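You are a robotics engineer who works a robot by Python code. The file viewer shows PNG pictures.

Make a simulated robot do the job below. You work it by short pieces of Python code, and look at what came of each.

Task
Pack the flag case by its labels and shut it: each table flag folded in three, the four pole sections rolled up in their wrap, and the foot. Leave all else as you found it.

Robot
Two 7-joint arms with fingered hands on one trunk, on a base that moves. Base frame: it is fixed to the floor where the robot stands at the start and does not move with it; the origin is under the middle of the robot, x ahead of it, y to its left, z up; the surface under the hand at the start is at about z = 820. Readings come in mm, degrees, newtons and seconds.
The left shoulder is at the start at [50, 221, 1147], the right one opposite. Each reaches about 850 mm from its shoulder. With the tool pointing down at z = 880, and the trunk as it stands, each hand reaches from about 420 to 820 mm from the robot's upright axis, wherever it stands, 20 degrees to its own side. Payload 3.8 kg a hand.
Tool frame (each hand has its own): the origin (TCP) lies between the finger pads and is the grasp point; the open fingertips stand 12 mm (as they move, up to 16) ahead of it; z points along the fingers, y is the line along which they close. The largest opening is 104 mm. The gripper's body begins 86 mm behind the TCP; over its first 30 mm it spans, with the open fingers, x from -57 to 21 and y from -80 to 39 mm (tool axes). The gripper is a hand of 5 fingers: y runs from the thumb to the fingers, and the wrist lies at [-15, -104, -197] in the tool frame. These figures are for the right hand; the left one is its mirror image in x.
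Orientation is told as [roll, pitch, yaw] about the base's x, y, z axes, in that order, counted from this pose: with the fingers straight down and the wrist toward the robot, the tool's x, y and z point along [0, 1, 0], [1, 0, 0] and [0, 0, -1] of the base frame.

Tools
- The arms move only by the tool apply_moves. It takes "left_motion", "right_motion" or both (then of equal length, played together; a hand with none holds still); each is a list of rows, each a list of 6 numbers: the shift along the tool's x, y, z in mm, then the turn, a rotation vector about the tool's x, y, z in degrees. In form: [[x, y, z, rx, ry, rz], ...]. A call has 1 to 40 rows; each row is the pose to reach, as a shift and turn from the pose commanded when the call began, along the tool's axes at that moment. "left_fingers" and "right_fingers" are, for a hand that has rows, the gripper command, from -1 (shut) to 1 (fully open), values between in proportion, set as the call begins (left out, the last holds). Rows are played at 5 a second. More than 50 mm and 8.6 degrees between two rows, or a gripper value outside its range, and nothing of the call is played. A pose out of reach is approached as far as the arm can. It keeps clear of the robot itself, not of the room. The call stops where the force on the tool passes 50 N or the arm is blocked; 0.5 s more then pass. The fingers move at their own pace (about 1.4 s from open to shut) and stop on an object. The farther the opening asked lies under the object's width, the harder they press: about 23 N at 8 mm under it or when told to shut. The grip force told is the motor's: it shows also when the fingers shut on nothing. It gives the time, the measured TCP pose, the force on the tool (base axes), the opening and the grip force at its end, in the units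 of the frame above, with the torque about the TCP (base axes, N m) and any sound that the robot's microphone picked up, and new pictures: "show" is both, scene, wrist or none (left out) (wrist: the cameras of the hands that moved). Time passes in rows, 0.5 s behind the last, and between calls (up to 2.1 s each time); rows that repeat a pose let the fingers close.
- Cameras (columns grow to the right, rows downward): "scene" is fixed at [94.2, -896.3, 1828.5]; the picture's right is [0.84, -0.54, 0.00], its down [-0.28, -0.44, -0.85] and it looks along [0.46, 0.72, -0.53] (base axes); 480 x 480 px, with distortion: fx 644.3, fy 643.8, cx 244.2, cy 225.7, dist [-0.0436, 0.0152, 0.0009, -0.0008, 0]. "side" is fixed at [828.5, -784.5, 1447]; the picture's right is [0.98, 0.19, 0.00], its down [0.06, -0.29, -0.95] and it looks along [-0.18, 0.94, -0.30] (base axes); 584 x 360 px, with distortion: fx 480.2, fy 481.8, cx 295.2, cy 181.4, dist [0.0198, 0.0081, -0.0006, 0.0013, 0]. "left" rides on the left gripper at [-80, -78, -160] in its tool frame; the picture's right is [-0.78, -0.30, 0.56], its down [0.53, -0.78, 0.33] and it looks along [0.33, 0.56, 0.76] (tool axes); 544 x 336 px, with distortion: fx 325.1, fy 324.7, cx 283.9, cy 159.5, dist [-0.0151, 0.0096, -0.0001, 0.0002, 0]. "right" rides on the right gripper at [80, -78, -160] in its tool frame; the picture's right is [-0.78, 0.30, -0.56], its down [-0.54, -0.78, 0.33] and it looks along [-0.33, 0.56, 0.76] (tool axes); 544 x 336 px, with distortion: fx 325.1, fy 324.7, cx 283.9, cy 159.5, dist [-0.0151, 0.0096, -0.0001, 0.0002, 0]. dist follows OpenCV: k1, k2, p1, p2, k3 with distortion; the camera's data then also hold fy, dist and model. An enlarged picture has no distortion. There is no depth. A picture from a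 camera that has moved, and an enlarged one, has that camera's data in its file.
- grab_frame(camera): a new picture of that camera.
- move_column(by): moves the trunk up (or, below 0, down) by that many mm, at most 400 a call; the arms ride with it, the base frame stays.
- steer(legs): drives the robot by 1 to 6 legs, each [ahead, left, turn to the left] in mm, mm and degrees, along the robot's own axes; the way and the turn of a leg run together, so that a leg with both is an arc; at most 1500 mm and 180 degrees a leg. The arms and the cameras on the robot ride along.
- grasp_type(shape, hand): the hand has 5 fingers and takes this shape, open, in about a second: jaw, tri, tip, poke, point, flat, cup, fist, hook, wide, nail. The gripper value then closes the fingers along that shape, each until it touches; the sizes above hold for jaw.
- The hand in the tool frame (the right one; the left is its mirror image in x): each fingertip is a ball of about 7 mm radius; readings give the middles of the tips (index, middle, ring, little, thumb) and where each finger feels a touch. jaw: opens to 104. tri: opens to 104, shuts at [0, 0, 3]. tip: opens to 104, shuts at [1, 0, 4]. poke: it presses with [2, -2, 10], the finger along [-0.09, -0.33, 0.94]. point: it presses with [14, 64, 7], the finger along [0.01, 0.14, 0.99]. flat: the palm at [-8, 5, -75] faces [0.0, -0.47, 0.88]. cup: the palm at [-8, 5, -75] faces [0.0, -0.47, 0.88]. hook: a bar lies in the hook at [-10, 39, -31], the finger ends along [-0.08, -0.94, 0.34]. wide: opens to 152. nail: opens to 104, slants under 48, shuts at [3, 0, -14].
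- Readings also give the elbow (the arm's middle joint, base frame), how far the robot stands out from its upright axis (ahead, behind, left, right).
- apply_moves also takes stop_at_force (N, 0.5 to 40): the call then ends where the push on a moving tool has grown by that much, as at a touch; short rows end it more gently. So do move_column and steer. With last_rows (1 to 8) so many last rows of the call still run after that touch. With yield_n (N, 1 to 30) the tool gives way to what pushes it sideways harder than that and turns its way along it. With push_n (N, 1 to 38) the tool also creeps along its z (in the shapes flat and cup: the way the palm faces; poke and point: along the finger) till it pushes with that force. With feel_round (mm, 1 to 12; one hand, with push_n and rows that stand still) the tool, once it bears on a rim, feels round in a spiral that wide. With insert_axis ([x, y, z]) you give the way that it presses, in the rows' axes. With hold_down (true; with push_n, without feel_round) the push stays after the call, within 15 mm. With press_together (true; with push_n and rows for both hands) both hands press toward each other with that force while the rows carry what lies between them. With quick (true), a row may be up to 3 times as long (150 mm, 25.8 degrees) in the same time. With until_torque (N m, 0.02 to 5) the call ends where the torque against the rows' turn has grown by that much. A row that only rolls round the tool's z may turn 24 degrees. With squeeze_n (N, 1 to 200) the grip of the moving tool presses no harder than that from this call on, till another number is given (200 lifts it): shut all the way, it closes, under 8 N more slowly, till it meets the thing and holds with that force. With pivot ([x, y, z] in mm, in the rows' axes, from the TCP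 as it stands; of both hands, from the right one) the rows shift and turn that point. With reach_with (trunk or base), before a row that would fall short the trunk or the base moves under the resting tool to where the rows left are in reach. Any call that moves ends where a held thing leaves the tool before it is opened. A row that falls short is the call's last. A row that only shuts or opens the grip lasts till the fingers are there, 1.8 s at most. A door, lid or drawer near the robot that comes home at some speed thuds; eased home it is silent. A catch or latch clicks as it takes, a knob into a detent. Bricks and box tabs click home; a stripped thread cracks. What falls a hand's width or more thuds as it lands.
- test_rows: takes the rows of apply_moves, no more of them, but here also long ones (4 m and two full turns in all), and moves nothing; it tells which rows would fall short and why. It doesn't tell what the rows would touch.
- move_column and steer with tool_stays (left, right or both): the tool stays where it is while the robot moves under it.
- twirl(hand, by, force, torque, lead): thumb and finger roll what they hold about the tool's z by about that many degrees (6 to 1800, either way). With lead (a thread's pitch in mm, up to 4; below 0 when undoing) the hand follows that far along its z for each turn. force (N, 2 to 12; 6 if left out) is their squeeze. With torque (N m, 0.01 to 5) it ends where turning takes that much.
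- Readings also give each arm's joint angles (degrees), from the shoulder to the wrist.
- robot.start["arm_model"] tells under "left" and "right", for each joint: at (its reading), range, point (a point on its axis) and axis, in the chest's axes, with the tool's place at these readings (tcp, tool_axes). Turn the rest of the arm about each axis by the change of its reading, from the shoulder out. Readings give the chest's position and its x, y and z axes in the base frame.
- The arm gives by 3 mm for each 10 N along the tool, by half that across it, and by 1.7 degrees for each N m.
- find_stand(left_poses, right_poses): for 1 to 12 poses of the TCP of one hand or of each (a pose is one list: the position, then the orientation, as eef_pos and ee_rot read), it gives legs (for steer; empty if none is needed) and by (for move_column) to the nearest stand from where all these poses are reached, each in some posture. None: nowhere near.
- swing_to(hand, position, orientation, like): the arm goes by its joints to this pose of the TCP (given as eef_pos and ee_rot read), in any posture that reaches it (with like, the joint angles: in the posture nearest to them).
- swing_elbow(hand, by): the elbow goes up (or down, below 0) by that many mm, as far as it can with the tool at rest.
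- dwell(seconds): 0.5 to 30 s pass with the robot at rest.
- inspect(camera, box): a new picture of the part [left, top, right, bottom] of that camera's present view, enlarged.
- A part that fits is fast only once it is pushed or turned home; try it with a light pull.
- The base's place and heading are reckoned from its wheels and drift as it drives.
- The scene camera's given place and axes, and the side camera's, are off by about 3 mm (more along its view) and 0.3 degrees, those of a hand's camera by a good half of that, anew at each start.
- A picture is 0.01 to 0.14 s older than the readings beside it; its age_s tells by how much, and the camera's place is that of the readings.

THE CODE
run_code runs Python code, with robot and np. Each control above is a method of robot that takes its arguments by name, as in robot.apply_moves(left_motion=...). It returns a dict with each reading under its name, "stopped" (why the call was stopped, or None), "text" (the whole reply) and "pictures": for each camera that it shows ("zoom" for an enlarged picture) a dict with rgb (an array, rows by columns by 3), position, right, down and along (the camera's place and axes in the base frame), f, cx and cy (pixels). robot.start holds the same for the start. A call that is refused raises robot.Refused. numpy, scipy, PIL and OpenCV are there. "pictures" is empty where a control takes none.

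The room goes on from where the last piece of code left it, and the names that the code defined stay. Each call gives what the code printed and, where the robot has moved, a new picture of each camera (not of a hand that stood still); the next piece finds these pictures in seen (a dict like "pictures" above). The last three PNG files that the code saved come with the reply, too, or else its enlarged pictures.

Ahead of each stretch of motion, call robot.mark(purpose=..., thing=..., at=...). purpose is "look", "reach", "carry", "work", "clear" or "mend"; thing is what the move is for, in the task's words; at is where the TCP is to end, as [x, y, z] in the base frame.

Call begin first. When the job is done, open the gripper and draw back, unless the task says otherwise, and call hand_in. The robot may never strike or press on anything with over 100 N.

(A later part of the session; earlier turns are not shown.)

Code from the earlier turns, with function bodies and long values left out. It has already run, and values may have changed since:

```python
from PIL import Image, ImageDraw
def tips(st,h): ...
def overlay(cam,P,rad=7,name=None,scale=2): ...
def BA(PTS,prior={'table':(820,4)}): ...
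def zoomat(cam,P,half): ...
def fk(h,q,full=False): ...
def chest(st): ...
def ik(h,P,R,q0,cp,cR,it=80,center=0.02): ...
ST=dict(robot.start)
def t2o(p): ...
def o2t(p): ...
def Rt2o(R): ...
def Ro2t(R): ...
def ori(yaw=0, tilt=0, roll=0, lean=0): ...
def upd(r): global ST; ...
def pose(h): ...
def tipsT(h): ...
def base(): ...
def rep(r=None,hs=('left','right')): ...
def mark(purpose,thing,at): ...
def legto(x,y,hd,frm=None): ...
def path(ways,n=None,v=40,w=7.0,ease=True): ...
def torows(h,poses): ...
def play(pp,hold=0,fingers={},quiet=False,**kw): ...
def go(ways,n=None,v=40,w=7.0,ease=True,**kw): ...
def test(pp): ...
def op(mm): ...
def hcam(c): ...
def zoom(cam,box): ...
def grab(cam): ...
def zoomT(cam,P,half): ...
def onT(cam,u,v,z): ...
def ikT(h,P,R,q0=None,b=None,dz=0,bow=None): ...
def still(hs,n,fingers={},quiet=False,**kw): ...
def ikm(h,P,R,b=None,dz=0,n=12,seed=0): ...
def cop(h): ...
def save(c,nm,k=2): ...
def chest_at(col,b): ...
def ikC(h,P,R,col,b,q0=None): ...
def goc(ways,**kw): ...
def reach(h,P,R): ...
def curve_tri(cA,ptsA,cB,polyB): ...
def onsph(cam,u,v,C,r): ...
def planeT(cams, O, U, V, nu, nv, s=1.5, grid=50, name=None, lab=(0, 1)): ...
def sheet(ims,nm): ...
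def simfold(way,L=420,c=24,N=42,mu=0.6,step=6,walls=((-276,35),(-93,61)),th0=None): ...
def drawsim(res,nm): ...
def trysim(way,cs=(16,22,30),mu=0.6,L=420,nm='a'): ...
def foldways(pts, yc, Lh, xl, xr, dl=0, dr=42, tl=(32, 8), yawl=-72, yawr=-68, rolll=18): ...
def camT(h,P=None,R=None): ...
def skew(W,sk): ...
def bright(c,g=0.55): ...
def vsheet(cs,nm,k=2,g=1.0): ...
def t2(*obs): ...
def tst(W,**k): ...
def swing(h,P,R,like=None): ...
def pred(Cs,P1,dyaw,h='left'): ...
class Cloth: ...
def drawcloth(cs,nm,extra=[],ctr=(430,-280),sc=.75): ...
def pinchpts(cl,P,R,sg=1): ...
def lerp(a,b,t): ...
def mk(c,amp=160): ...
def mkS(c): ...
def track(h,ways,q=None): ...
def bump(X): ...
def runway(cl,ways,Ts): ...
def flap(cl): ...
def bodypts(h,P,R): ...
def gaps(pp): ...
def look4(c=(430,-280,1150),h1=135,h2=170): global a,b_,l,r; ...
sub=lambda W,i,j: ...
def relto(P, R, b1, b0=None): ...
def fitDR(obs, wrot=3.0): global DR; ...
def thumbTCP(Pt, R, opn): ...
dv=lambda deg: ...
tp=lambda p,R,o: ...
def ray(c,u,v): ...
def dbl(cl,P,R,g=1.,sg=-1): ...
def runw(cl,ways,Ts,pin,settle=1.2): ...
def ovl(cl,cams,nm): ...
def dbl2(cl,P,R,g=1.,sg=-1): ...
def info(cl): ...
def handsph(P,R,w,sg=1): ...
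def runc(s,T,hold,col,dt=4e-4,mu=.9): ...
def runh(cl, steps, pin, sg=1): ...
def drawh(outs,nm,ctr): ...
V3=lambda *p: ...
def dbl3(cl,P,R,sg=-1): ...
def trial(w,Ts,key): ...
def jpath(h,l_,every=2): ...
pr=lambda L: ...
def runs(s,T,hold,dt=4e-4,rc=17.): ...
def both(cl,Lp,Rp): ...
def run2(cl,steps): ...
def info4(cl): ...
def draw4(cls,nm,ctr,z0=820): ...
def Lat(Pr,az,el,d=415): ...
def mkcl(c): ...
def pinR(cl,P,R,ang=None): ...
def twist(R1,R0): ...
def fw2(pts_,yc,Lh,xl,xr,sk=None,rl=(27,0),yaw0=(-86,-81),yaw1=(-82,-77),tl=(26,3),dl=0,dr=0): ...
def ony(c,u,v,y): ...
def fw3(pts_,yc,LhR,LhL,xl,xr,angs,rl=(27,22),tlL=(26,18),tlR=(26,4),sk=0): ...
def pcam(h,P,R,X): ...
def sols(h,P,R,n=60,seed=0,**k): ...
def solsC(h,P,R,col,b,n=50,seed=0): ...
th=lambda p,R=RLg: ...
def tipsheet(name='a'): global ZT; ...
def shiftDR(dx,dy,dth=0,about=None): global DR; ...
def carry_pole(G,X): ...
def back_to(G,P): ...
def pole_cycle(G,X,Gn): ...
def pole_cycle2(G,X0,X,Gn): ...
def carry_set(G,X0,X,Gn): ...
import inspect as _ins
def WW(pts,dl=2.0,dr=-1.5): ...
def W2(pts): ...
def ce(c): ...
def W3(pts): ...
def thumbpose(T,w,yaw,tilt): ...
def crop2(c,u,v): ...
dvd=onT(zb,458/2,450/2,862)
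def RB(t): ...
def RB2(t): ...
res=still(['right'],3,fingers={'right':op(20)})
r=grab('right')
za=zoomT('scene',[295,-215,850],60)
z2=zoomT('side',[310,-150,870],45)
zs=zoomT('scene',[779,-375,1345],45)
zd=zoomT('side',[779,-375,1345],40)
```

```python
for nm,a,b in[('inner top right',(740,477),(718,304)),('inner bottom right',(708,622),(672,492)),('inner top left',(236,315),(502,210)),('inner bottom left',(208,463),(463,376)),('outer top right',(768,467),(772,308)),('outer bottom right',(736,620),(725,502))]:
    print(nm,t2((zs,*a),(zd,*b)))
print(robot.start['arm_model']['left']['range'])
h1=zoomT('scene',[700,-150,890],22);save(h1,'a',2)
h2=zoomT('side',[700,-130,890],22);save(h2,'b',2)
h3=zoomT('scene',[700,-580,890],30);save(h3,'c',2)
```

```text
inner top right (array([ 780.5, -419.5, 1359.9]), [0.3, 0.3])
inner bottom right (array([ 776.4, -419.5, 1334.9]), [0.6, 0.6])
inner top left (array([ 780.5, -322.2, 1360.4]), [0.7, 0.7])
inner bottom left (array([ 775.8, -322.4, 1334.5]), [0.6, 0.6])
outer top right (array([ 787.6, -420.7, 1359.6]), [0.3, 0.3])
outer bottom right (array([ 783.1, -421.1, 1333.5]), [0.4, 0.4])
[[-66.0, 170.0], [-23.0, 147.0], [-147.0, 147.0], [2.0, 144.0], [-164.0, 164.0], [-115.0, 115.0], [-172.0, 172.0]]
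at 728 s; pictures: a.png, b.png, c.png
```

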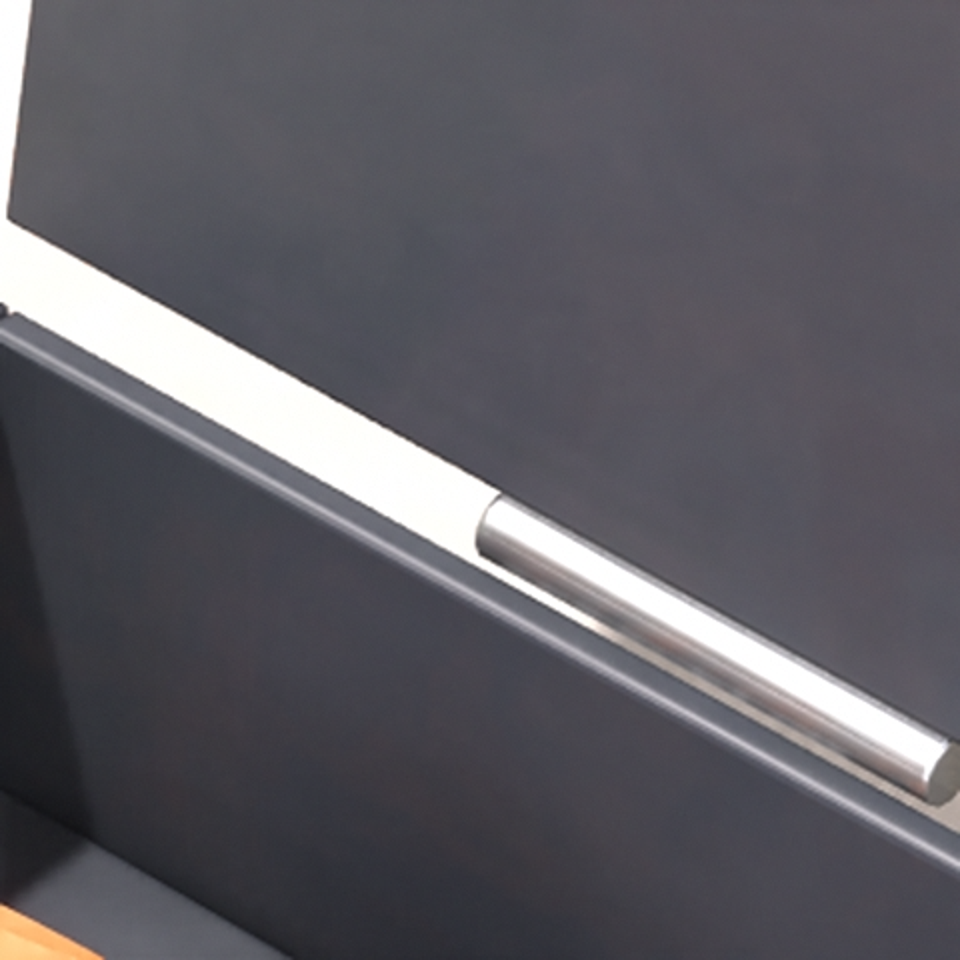

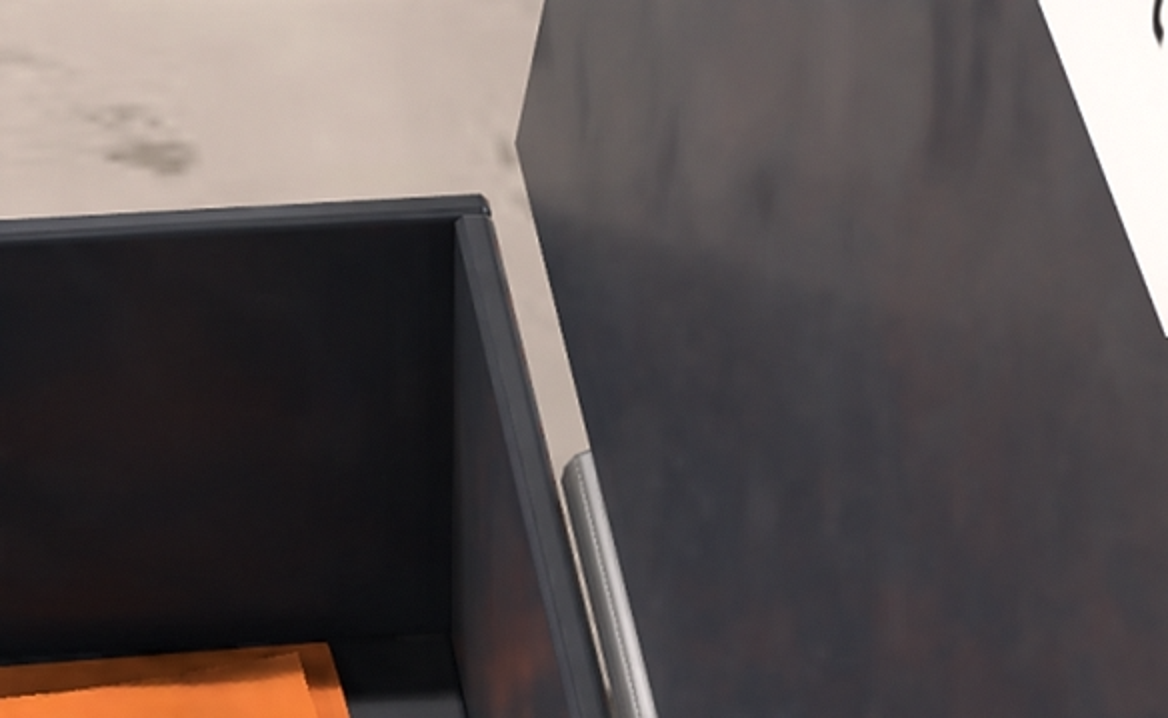

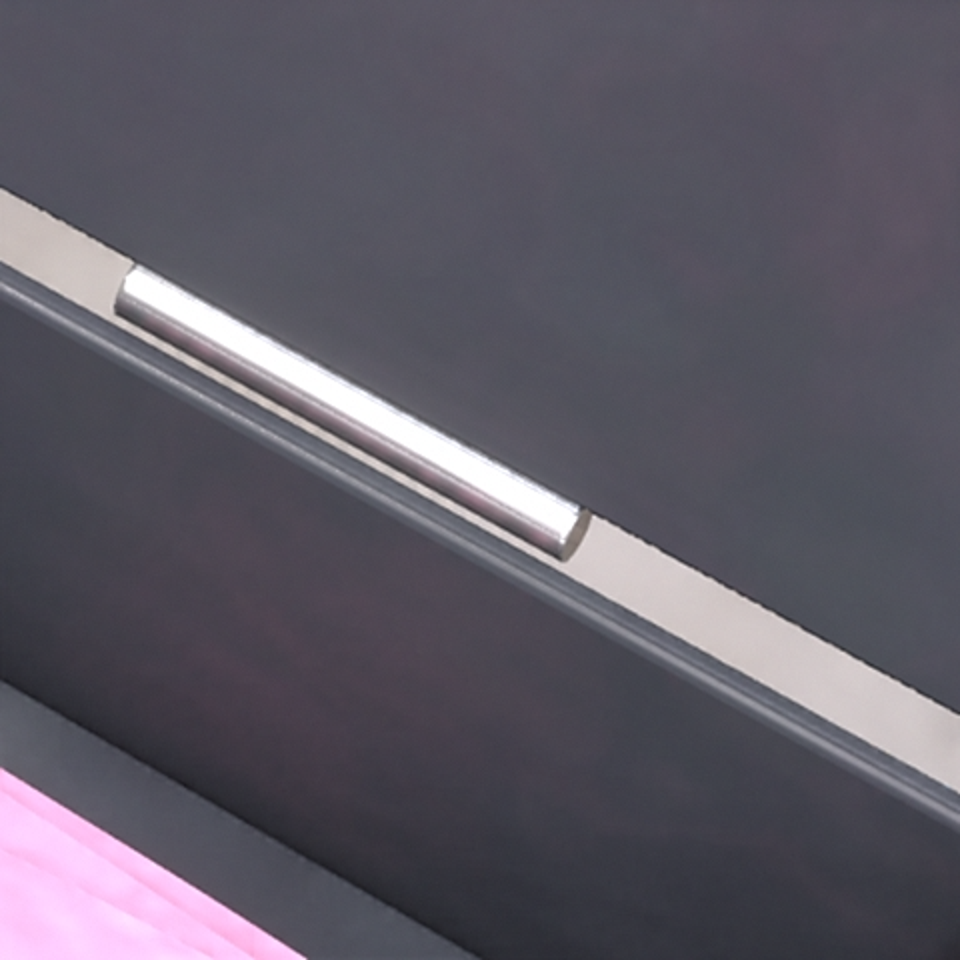

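```python
hg=t2((h1,495,525),(h2,582,470));print('hinge',hg,'lid corner',t2((h1,7,215),(h2,516,143)),'rim',t2((h1,15,316),(h2,490,215)))
print('hinge right',onT(h3,577/2,535/2,hg[0][2]))
HX,HZ=hg[0][0],hg[0][2]
v=np.array([782.2-HX,1347-HZ]);print('tab mid r',np.linalg.norm(v),'angle',np.degrees(np.arctan2(v[1],-v[0])))
def lidpose(th,r,tau,y=-371,yaw=0):
    return (np.array([HX-r*np.cos(np.radians(th)),y,HZ+r*np.sin(np.radians(th))]),ori(yaw,tau,0))
def chain(h,poses,b,dz,q):
    out=[]
    for P,R in poses:
        q,e,an,el=ikT(h,P,R,q,b=b,dz=dz);out.append((q.round().astype(int).tolist(),e,an,el.round().astype(int).tolist()))
    return q,out
q0=ST['left_joint angles']
for b,dz in[((-45,-596,0),150),((-45,-596,0),200),((-60,-620,0),200)]:
    print(b,dz)
    q,o=chain('left',[([400,-450,1050],ori(0,0,0)),([301,-590,960],ori(-10,0,0)),([301,-590,866],ori(-10,0,0))],b,dz,q0);print('  foot',o[1:])
    q,o=chain('left',[([450,-480,1150],ori(0,10,0)),([650,-390,1390],ori(0,25,0)),lidpose(100,505,30),lidpose(100,460,30)],b,dz,q);print('  lid',o[2:])
```

```text
hinge (array([ 695.4, -153.6,  890.8]), [0.0, 0.0]) lid corner (array([696.1, -84.7, 894.6]), [0.3, 0.3]) rim (array([692. , -89.4, 886.6]), [0.2, 0.2])
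hinge right [ 698.8 -593.2  890.8]
tab mid r 464.3841943908083 angle 100.7727549099427
(-45, -596, 0) 150
  foot [([48, 36, -83, 130, 10, -89, 77], np.float64(0.0), np.float64(0.0), [172, -230, 1138]), ([32, 33, -78, 117, -4, -76, 72], np.float64(0.0), np.float64(0.0), [116, -240, 1093])]
  lid [([108, 10, -56, 17, 51, -45, 7], np.float64(0.0), np.float64(0.0), [282, -352, 1402]), ([98, 20, -58, 40, 45, -47, 20], np.float64(0.0), np.float64(0.0), [281, -299, 1351])]
(-45, -596, 0) 200
  foot [([36, 34, -78, 123, 1, -82, 72], np.float64(0.0), np.float64(0.0), [132, -235, 1155]), ([23, 30, -73, 108, -10, -68, 70], np.float64(0.0), np.float64(0.0), [85, -254, 1123])]
  lid [([98, 17, -53, 35, 42, -46, 16], np.float64(0.0), np.float64(0.0), [285, -314, 1400]), ([91, 22, -54, 46, 39, -46, 23], np.float64(0.0), np.float64(0.0), [279, -288, 1365])]
(-60, -620, 0) 200
  foot [([37, 39, -76, 124, 4, -79, 71], np.float64(0.0), np.float64(0.0), [114, -239, 1167]), ([25, 34, -72, 108, -7, -66, 69], np.float64(0.0), np.float64(0.0), [74, -261, 1133])]
  lid [([104, 11, -56, 15, 54, -39, 3], np.float64(3.2), np.float64(0.1), [271, -371, 1431]), ([95, 20, -58, 35, 48, -40, 16], np.float64(0.0), np.float64(0.0), [268, -324, 1384])]
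at 728 s; pictures: none, as the robot has not moved
```

```python
HX,HZ=696.,891.
for b,dz in[((-45,-596,0),170),((-45,-640,0),170),((-190,-596,0),170)]:
    print(b,dz)
    q,o=chain('left',[([400,-450,1050],ori(0,0,0)),([450,-480,1150],ori(0,10,0)),([600,-390,1390],ori(0,25,0))],b,dz,q0)
    ths=[100,90,80,70,60,50,40,30,20,10,0] if b[0]>-100 else [80,70,60,50,40,30,20,10,0]
    q,o=chain('left',[lidpose(t,462,30+0.3*(100-t)) for t in ths],b,dz,q)
    for t,x in zip(ths,o): print('  ',t,x[0],float(x[1]),x[3])
```

```text
(-45, -596, 0) 170
   100 [98, 22, -63, 42, 48, -45, 23] 0.0 [280, -291, 1367]
   90 [90, 41, -61, 79, 39, -56, 40] 0.0 [237, -204, 1335]
   80 [84, 55, -59, 104, 34, -61, 51] 0.0 [188, -152, 1321]
   70 [77, 68, -57, 125, 29, -63, 63] 0.0 [130, -114, 1317]
   60 [67, 82, -55, 142, 18, -62, 76] 0.0 [65, -90, 1328]
   50 [58, 101, -62, 144, -4, -59, 97] 127.8 [-14, -84, 1374]
   40 [52, 118, -84, 144, -41, -61, 116] 225.7 [-78, -105, 1427]
   30 [26, 96, -86, 144, -68, -78, 118] 87.1 [1, -82, 1347]
   20 [2, 81, -76, 140, -84, -84, 121] 0.0 [1, -91, 1272]
   10 [-11, 68, -68, 121, -95, -84, 128] 0.0 [-30, -116, 1212]
   0 [-10, 54, -67, 99, -103, -84, 138] 0.0 [-46, -157, 1155]
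(-45, -640, 0) 170
   100 [97, 25, -59, 40, 51, -44, 15] 0.0 [275, -322, 1364]
   90 [88, 44, -57, 78, 43, -53, 34] 0.0 [225, -233, 1330]
   80 [81, 60, -55, 103, 39, -57, 46] 0.0 [167, -181, 1317]
   70 [72, 75, -52, 124, 33, -55, 59] 0.0 [97, -144, 1322]
   60 [63, 92, -52, 141, 20, -51, 78] 0.0 [19, -127, 1355]
   50 [64, 110, -70, 144, -7, -47, 102] 107.1 [-59, -136, 1395]
   40 [61, 123, -94, 144, -46, -50, 122] 177.7 [-112, -159, 1423]
   30 [33, 106, -94, 144, -71, -73, 129] 73.0 [-25, -131, 1391]
   20 [9, 90, -83, 139, -84, -85, 131] 0.0 [4, -128, 1315]
   10 [-8, 75, -71, 120, -93, -87, 135] 0.0 [-17, -146, 1242]
   0 [-10, 59, -67, 98, -102, -86, 143] 0.0 [-40, -184, 1175]
(-190, -596, 0) 170
   80 [91, 29, -58, 59, 36, -45, 33] 0.0 [122, -255, 1334]
   70 [80, 45, -56, 89, 27, -52, 47] 0.0 [74, -187, 1298]
   60 [68, 57, -53, 111, 18, -55, 60] 0.0 [21, -144, 1277]
   50 [53, 67, -50, 126, 3, -55, 74] 0.0 [-35, -115, 1268]
   40 [35, 74, -47, 136, -18, -56, 90] 0.0 [-81, -100, 1267]
   30 [16, 75, -47, 136, -43, -59, 104] 0.0 [-109, -99, 1254]
   20 [2, 68, -47, 128, -66, -60, 114] 0.0 [-136, -113, 1215]
   10 [-2, 58, -51, 113, -85, -61, 126] 0.0 [-154, -140, 1171]
   0 [4, 48, -61, 92, -96, -68, 139] 0.0 [-139, -176, 1131]
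at 728 s; pictures: none, as the robot has not moved
```

```python
mark('carry','foot',[515,-290,970])
res=upd(robot.steer(legs=[legto(-56,-585,0)]));rep(res)
if not res['stopped']:
    res=upd(robot.move_column(by=160,tool_stays='left'));rep(res)
l=grab('left');r=grab('right');vsheet([l,r],'c')
tipsheet('a')
```

```text
| left_touch: [[-7.2, 12.1, 4.1], [6.3, 14.7, 2.8], -, -, [-0.5, -9.7, 3.3]]
left P [ 515.1 -296.1  971. ] rpy [-0.  -0.3  6.4] F [1.4, -0.4, -5.7] w 17.3 g 21.7 q [68, 62, -58, 105, 53, -73, 46]
right P [ 421.2 -658.8  943.9] rpy [ 0.3  0.  -2.5] F [-0.4, -0.1, 0.6] w 32.3 g 0.0 q [92, 43, -92, 121, 48, -82, 84]
base [ -55.3 -585.9    0. ] chest [ -51.3 -587.5 1180.5] bow 6.4 t 730.6
  | left_touch: [[-7.2, 12.2, 4.3], [5.4, 14.9, 2.8], -, -, [-1.0, -10.1, 3.1]]
left P [ 514.8 -293.2  970.7] rpy [-0.1 -0.3  6.4] F [-0.1, 0.5, -5.0] w 17.3 g 22.0 q [52, 53, -67, 88, 41, -53, 50]
right P [ 422.4 -656.9 1104.2] rpy [ 0.4  0.  -2.5] F [0.5, 0.1, -0.6] w 32.3 g 0.1 q [56, 35, -60, 115, 32, -93, 65]
base [ -55.5 -585.6    0. ] chest [ -80.9 -585.  1344.2] bow 0.4 t 733.6
at 734 s; pictures: scene, right, left, side, c.png, a.png
```

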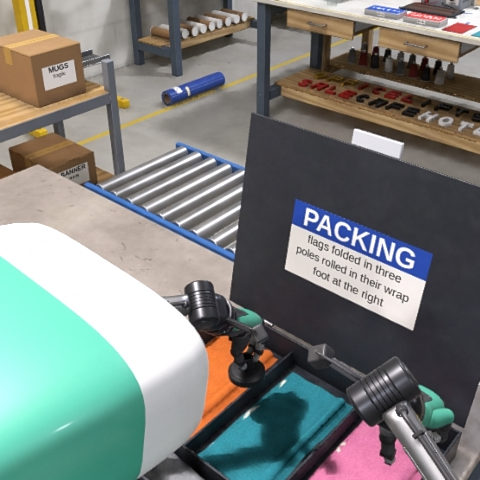

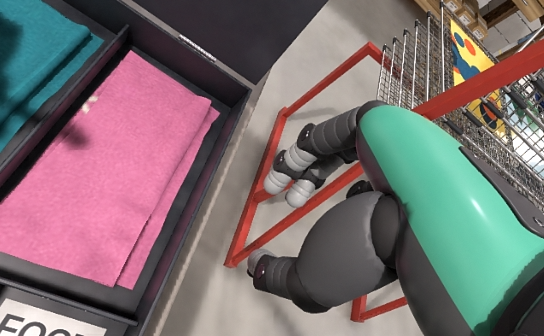

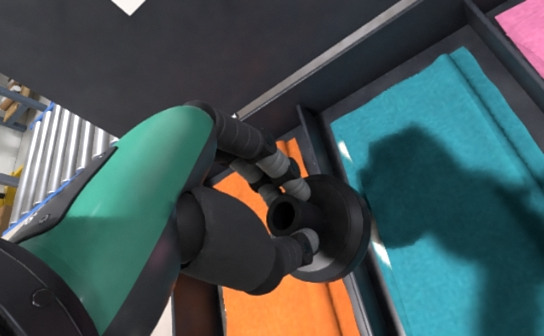

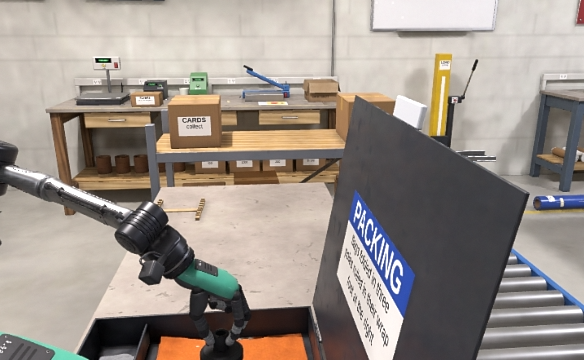

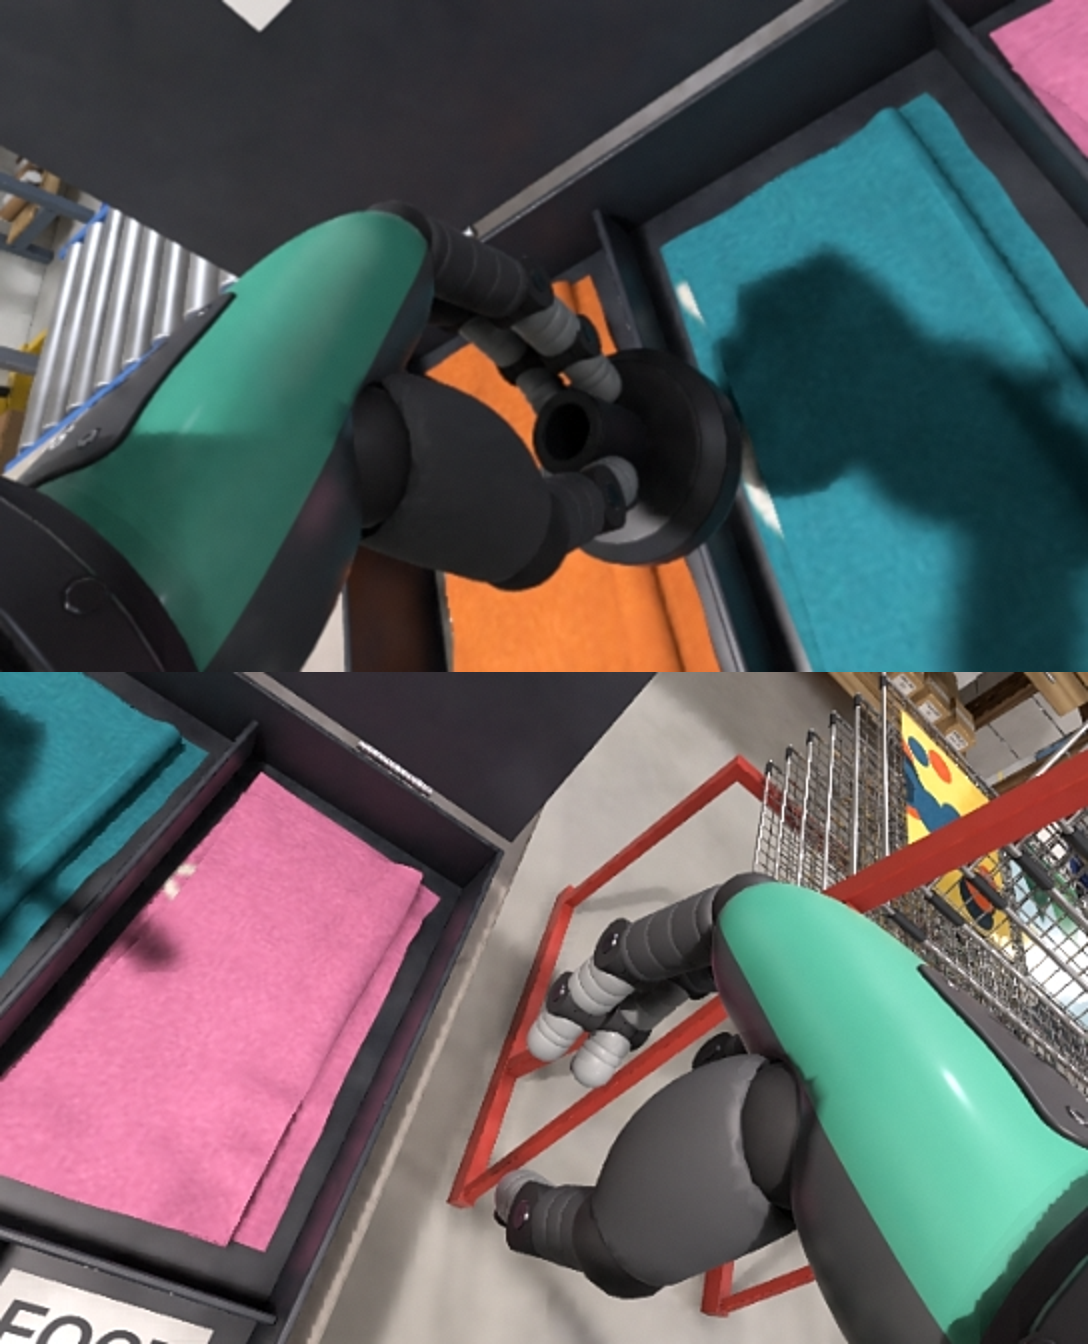

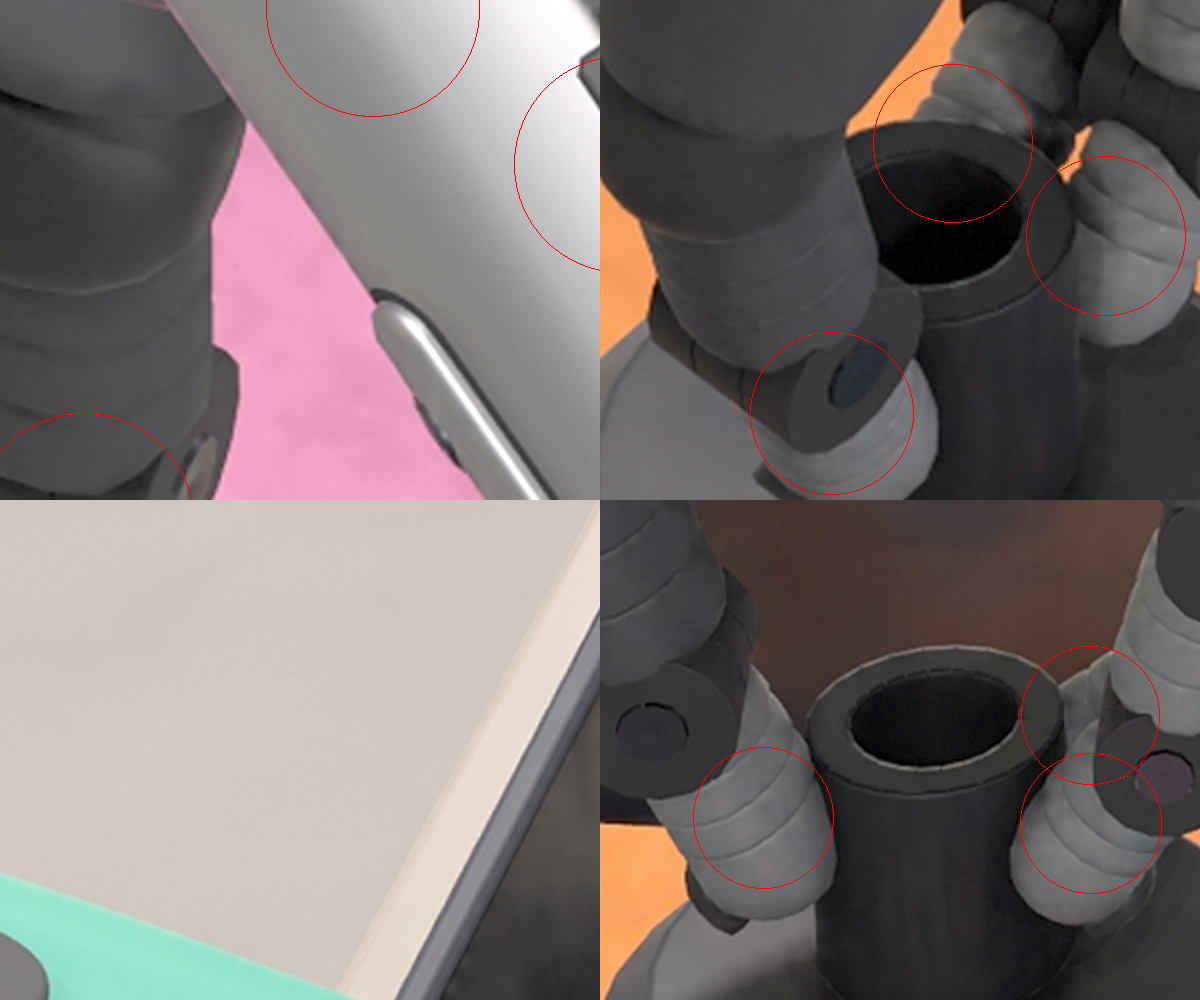

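```python
stem=t2(crop2(ZT['left','scene'],335,217),crop2(ZT['left','side'],335,219));print('stem',stem,'by hand cam',onT(l,566/2,430/2,stem[0][2]))
print('dvd',onT(l,598/2,212/2,862),dvd)
fitDR([(l,598,212,dvd),(l,566,430,stem[0])])
r=grab('right');l=grab('left');rep()
print('divider',onT(r,5/2,(1232-672)/2,862).round(),onT(r,275/2,(1320-672)/2,862).round(),'label',onT(r,13/2,(1270-672)/2,828).round(),onT(r,212/2,(1330-672)/2,828).round())
print('right wall inner top',onT(r,500/2,(852-672)/2,888).round(),onT(r,290/2,(1335-672)/2,888).round(),'floor',onT(r,460/2,(888-672)/2,827.5).round(),onT(r,258/2,(1295-672)/2,827.5).round())
print('stem rel TCP',stem[0]-pose('left')[0])
q0=ST['left_joint angles']
q,o=chain('left',[([400,-450,1000],ori(0,0,0)),([301,-590,940],ori(-8,0,0)),([301,-590,866],ori(-8,0,0))],None,0,q0);print('foot',o[1:])
for tau in(30,38,45):
    q2,o=chain('left',[([450,-480,1150],ori(0,10,0)),([650,-390,1390],ori(0,25,0)),lidpose(98,490,tau),lidpose(100.8,462,tau)],None,0,q);print(tau,'lid',o[2:])
```

```text
stem (array([ 517.2, -293.9,  975.5]), [0.2, 0.2]) by hand cam [ 516.7 -293.6  975.5]
dvd [ 681.9 -278.5  862. ] [ 685.6 -279.3  862. ]
DR [ 0.2 -0.2] 3.64 res [-1.6  0.1  1.6 -0.1  0.2] base [ -53.8 -585.2   -0. ]
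left P [ 516.8 -293.7  970.7] rpy [-0.1 -0.3  6.4] F [-0.1, 0.5, -5.0] w 17.3 g 22.0 q [52, 53, -67, 88, 41, -53, 50]
right P [ 424.  -657.2 1104.2] rpy [ 0.4  0.  -2.5] F [0.5, 0.1, -0.6] w 32.3 g 0.1 q [56, 35, -60, 115, 32, -93, 65]
base [ -53.8 -585.2   -0. ] chest [ -79.2 -584.6 1344.2] bow 0.4 t 733.6
divider [ 354. -532.  862.] [ 355. -660.  862.] label [ 341. -541.  828.] [ 342. -639.  828.]
right wall inner top [ 694. -658.  888.] [ 351. -665.  888.] floor [ 690. -654.  828.] [ 364. -653.  828.]
stem rel TCP [ 0.4 -0.2  4.8]
foot [([37, 30, -78, 118, 7, -83, 73], np.float64(0.0), np.float64(0.0), [123, -240, 1133]), ([25, 27, -74, 107, -3, -73, 70], np.float64(0.0), np.float64(0.0), [83, -255, 1101])]
30 lid [([103, 1, -75, 2, 74, -37, 1], np.float64(19.3), np.float64(0.7), [244, -384, 1415]), ([98, 2, -91, 2, 91, -33, 1], np.float64(44.9), np.float64(2.1), [250, -383, 1385])]
38 lid [([93, 15, -56, 32, 40, -37, 20], np.float64(0.0), np.float64(0.0), [248, -313, 1372]), ([97, 4, -70, 7, 64, -24, 6], np.float64(4.0), np.float64(0.1), [250, -371, 1390])]
45 lid [([87, 20, -56, 43, 29, -32, 32], np.float64(0.0), np.float64(0.0), [244, -287, 1345]), ([87, 15, -56, 32, 30, -25, 29], np.float64(0.0), np.float64(0.0), [249, -312, 1345])]
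at 734 s; pictures: none, as the robot has not moved
```

```python
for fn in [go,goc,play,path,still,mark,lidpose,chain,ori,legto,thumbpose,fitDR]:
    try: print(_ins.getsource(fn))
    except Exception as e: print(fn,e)
print(pose('left'),pose('right'),base())
for c in ['scene','side','left','right']: grab(c)
save('side','a'); save('scene','b'); vsheet(['left','right'],'c')
```

```text
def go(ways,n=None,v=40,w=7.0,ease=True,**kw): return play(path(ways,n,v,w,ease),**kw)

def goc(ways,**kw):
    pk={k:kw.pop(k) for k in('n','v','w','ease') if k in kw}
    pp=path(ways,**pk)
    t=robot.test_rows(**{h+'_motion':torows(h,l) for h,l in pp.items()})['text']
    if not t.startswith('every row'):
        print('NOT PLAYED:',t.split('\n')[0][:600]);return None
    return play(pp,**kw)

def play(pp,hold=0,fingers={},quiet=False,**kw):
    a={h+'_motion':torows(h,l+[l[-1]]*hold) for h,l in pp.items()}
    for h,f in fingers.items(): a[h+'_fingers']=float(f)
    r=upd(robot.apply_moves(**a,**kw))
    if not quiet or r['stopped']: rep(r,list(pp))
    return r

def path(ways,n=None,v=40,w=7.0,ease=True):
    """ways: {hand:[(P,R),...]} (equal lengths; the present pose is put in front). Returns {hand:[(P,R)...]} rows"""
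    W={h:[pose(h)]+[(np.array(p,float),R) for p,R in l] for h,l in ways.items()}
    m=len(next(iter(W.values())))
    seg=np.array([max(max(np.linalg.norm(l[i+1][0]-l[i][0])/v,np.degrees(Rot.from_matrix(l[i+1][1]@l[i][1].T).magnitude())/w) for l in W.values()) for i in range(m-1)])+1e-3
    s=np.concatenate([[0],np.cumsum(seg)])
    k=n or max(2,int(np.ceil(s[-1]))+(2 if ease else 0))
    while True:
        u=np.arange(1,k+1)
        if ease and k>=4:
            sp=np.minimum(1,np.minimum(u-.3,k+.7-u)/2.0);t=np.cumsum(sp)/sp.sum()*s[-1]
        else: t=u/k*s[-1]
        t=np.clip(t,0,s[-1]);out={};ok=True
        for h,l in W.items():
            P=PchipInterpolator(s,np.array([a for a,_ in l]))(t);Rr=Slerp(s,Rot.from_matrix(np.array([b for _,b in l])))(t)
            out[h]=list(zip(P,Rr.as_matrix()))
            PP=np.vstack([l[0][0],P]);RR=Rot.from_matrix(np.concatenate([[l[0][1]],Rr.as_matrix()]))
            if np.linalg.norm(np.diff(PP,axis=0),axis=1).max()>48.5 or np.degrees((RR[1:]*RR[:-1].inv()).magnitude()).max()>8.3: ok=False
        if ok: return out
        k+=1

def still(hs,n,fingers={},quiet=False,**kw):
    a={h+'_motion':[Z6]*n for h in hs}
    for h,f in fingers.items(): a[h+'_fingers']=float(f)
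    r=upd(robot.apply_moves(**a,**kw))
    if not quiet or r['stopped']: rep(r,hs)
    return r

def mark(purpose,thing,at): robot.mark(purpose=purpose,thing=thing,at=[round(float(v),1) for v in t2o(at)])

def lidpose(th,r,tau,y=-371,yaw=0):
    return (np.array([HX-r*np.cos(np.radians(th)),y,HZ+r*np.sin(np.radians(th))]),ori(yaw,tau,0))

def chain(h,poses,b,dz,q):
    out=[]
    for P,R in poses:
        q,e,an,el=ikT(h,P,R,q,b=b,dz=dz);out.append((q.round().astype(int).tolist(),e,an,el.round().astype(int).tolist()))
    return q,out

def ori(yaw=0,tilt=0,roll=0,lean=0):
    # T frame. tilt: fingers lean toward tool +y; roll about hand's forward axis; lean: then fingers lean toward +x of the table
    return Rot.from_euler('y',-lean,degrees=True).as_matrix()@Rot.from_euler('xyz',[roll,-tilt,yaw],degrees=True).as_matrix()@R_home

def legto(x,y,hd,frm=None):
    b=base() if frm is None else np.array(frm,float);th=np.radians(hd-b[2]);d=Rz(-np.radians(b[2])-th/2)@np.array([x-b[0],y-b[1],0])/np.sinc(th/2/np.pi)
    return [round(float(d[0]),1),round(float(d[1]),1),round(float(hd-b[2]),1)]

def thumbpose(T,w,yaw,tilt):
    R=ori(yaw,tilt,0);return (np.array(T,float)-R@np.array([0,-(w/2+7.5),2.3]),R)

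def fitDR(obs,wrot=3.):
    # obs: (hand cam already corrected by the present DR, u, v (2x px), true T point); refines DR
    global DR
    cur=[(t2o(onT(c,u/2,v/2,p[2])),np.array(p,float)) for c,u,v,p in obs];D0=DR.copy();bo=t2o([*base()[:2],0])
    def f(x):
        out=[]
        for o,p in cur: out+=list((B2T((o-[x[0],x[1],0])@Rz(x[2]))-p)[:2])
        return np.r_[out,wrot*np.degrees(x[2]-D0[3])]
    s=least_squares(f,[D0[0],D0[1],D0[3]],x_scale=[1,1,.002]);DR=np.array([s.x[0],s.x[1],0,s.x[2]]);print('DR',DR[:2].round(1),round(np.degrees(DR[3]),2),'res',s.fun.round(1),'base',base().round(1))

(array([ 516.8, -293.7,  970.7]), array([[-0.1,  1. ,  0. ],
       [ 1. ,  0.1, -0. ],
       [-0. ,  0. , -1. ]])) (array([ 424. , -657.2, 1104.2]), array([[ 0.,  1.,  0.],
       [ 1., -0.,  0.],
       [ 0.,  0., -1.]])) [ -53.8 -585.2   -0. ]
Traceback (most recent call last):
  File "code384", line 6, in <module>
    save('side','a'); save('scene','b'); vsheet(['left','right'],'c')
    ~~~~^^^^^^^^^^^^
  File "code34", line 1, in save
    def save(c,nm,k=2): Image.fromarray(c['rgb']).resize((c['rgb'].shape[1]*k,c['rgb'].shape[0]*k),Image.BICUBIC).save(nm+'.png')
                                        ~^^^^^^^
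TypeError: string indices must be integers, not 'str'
at 734 s; pictures: none, as the robot has not moved
```

```python
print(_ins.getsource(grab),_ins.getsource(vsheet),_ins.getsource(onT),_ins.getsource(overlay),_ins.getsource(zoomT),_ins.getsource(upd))
cs={c:grab(c) for c in ['scene','side','left','right']}
save(cs['side'],'a'); save(cs['scene'],'b'); vsheet([cs['left'],cs['right']],'c')
```

```text
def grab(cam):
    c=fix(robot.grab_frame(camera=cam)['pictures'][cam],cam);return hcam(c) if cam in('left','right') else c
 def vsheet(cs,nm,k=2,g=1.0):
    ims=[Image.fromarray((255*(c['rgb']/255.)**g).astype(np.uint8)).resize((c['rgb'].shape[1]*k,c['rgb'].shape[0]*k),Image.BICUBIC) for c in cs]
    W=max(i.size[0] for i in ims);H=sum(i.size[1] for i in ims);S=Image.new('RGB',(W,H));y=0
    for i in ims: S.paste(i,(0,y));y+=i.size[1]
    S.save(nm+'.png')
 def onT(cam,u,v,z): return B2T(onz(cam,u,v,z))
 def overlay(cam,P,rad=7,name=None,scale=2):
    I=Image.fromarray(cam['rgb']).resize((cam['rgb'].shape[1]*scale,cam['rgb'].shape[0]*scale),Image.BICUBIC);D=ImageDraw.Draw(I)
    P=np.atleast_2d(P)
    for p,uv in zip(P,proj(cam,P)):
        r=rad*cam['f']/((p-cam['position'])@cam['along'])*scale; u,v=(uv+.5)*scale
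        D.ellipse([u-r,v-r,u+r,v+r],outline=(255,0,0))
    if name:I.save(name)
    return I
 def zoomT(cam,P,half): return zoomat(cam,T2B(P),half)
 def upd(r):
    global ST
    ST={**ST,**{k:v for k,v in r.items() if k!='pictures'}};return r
at 734 s; pictures: a.png, b.png, c.png
```

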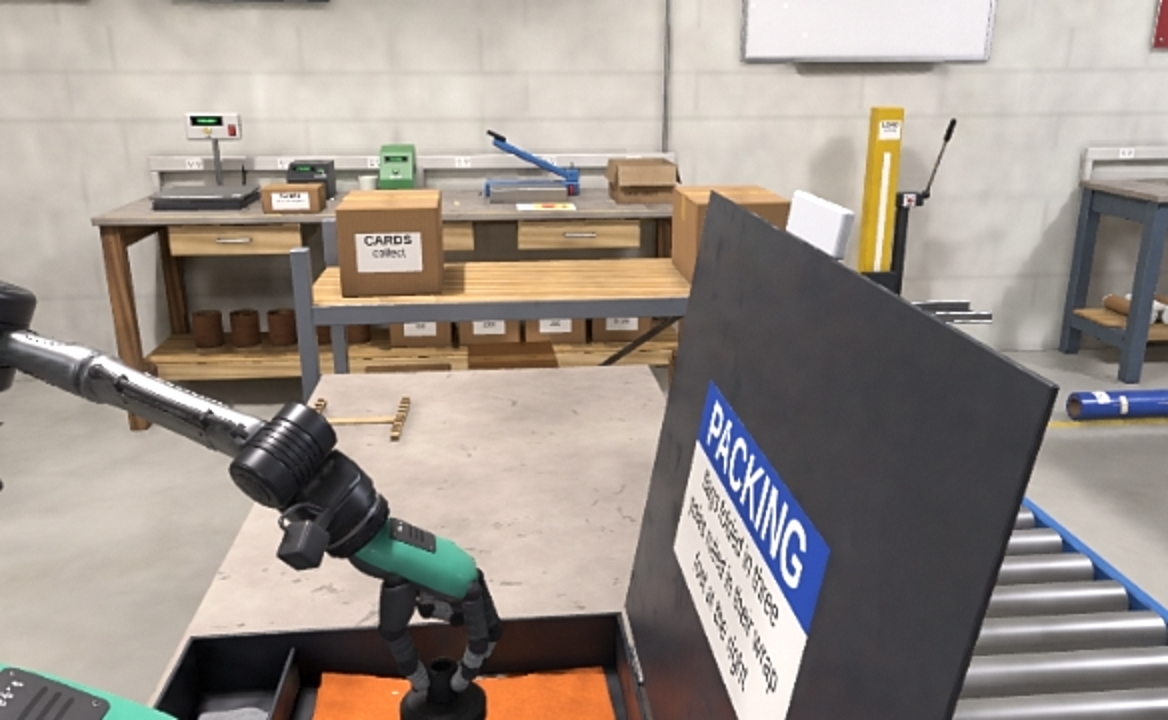

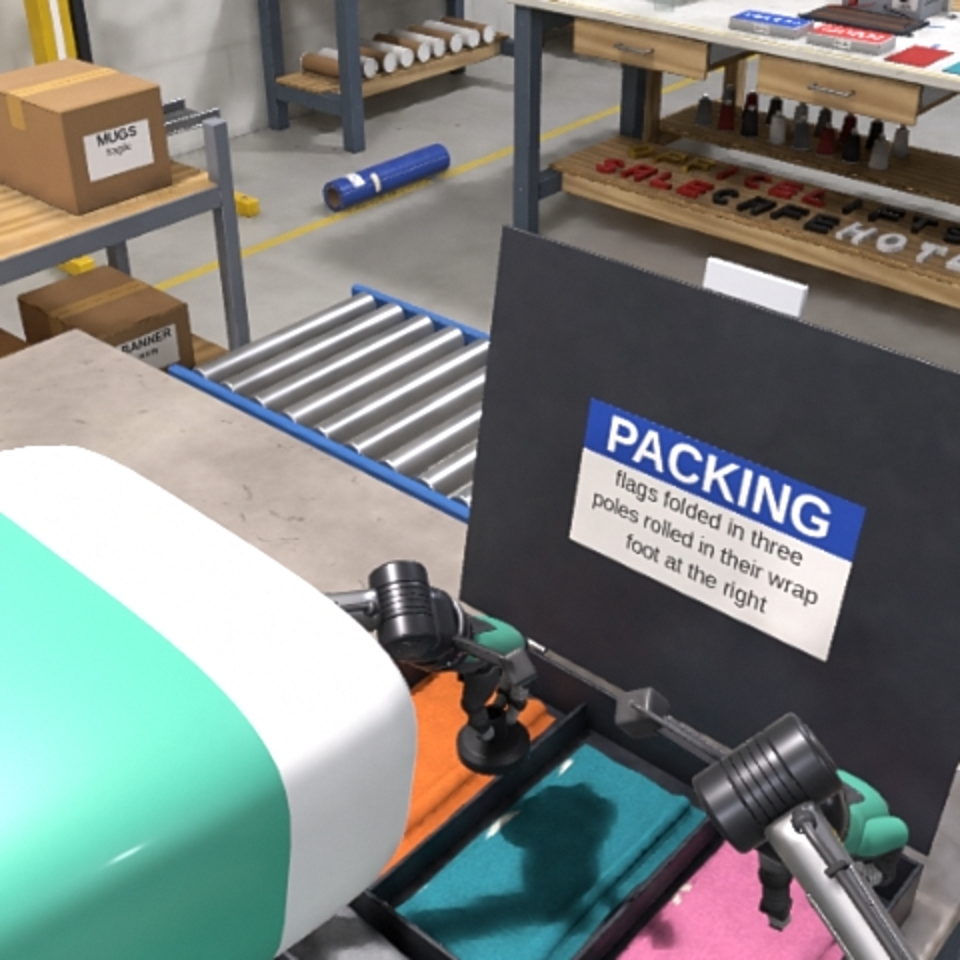

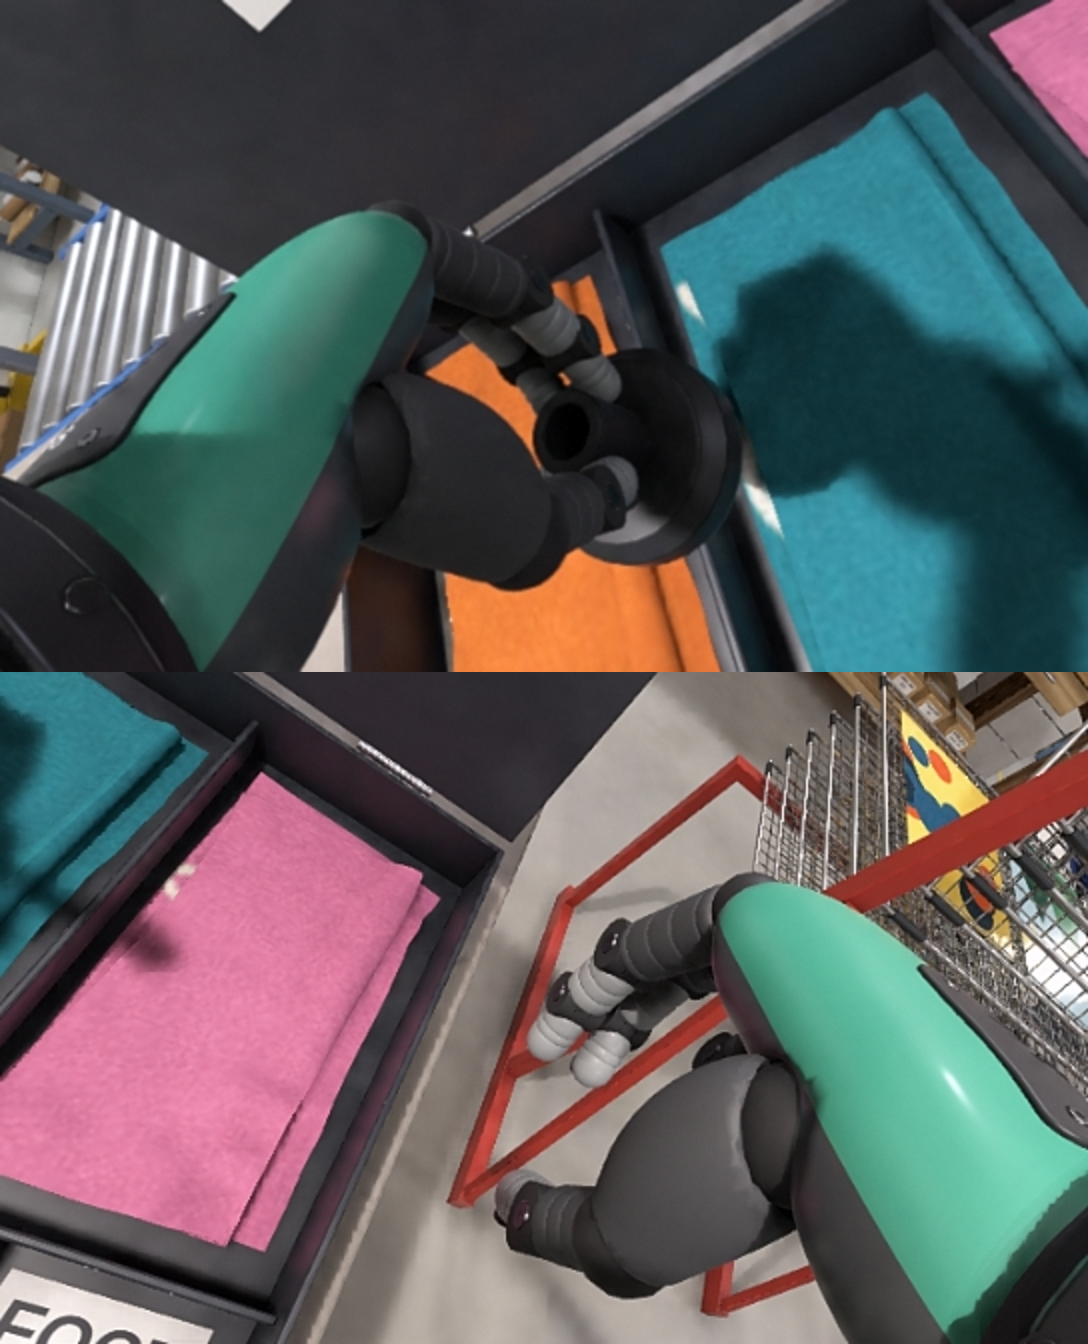

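```python
W={'left':[((410,-440,985),ori(-1,0,0)),((301,-588,945),ori(-8,0,0))],
   'right':[((350,-830,1104),ori(-15,0,0)),((240,-950,1100),ori(-28,0,0))]}
print(gaps(path(W)))
mark('carry','foot',(301,-588,945))
r=goc(W,v=30,hold=1)
print(pose('left')[0],pose('right')[0],base())
cl=grab('left'); cr=grab('right'); vsheet([cl,cr],'c')
save(grab('scene'),'a');save(grab('side'),'b')
```

```text
[206, 204, 203, 203, 201, 199, 197, 196, 195, 195, 194, 194]
NOT PLAYED: right hand would fall short: row 11, 12, 13, 14, 15 (row 11: joint 4 at its end (1 is at the shoulder); short by 8.0 mm and 1.0 degrees; the last pose is in reach with the trunk moved by -250.0 mm; with reach_with the robot looks for a place from which the rows are in reach)
[ 516.8 -293.7  970.7] [ 424.  -657.2 1104.2] [ -53.8 -585.2   -0. ]
at 734 s; pictures: scene, side, c.png, a.png, b.png
```

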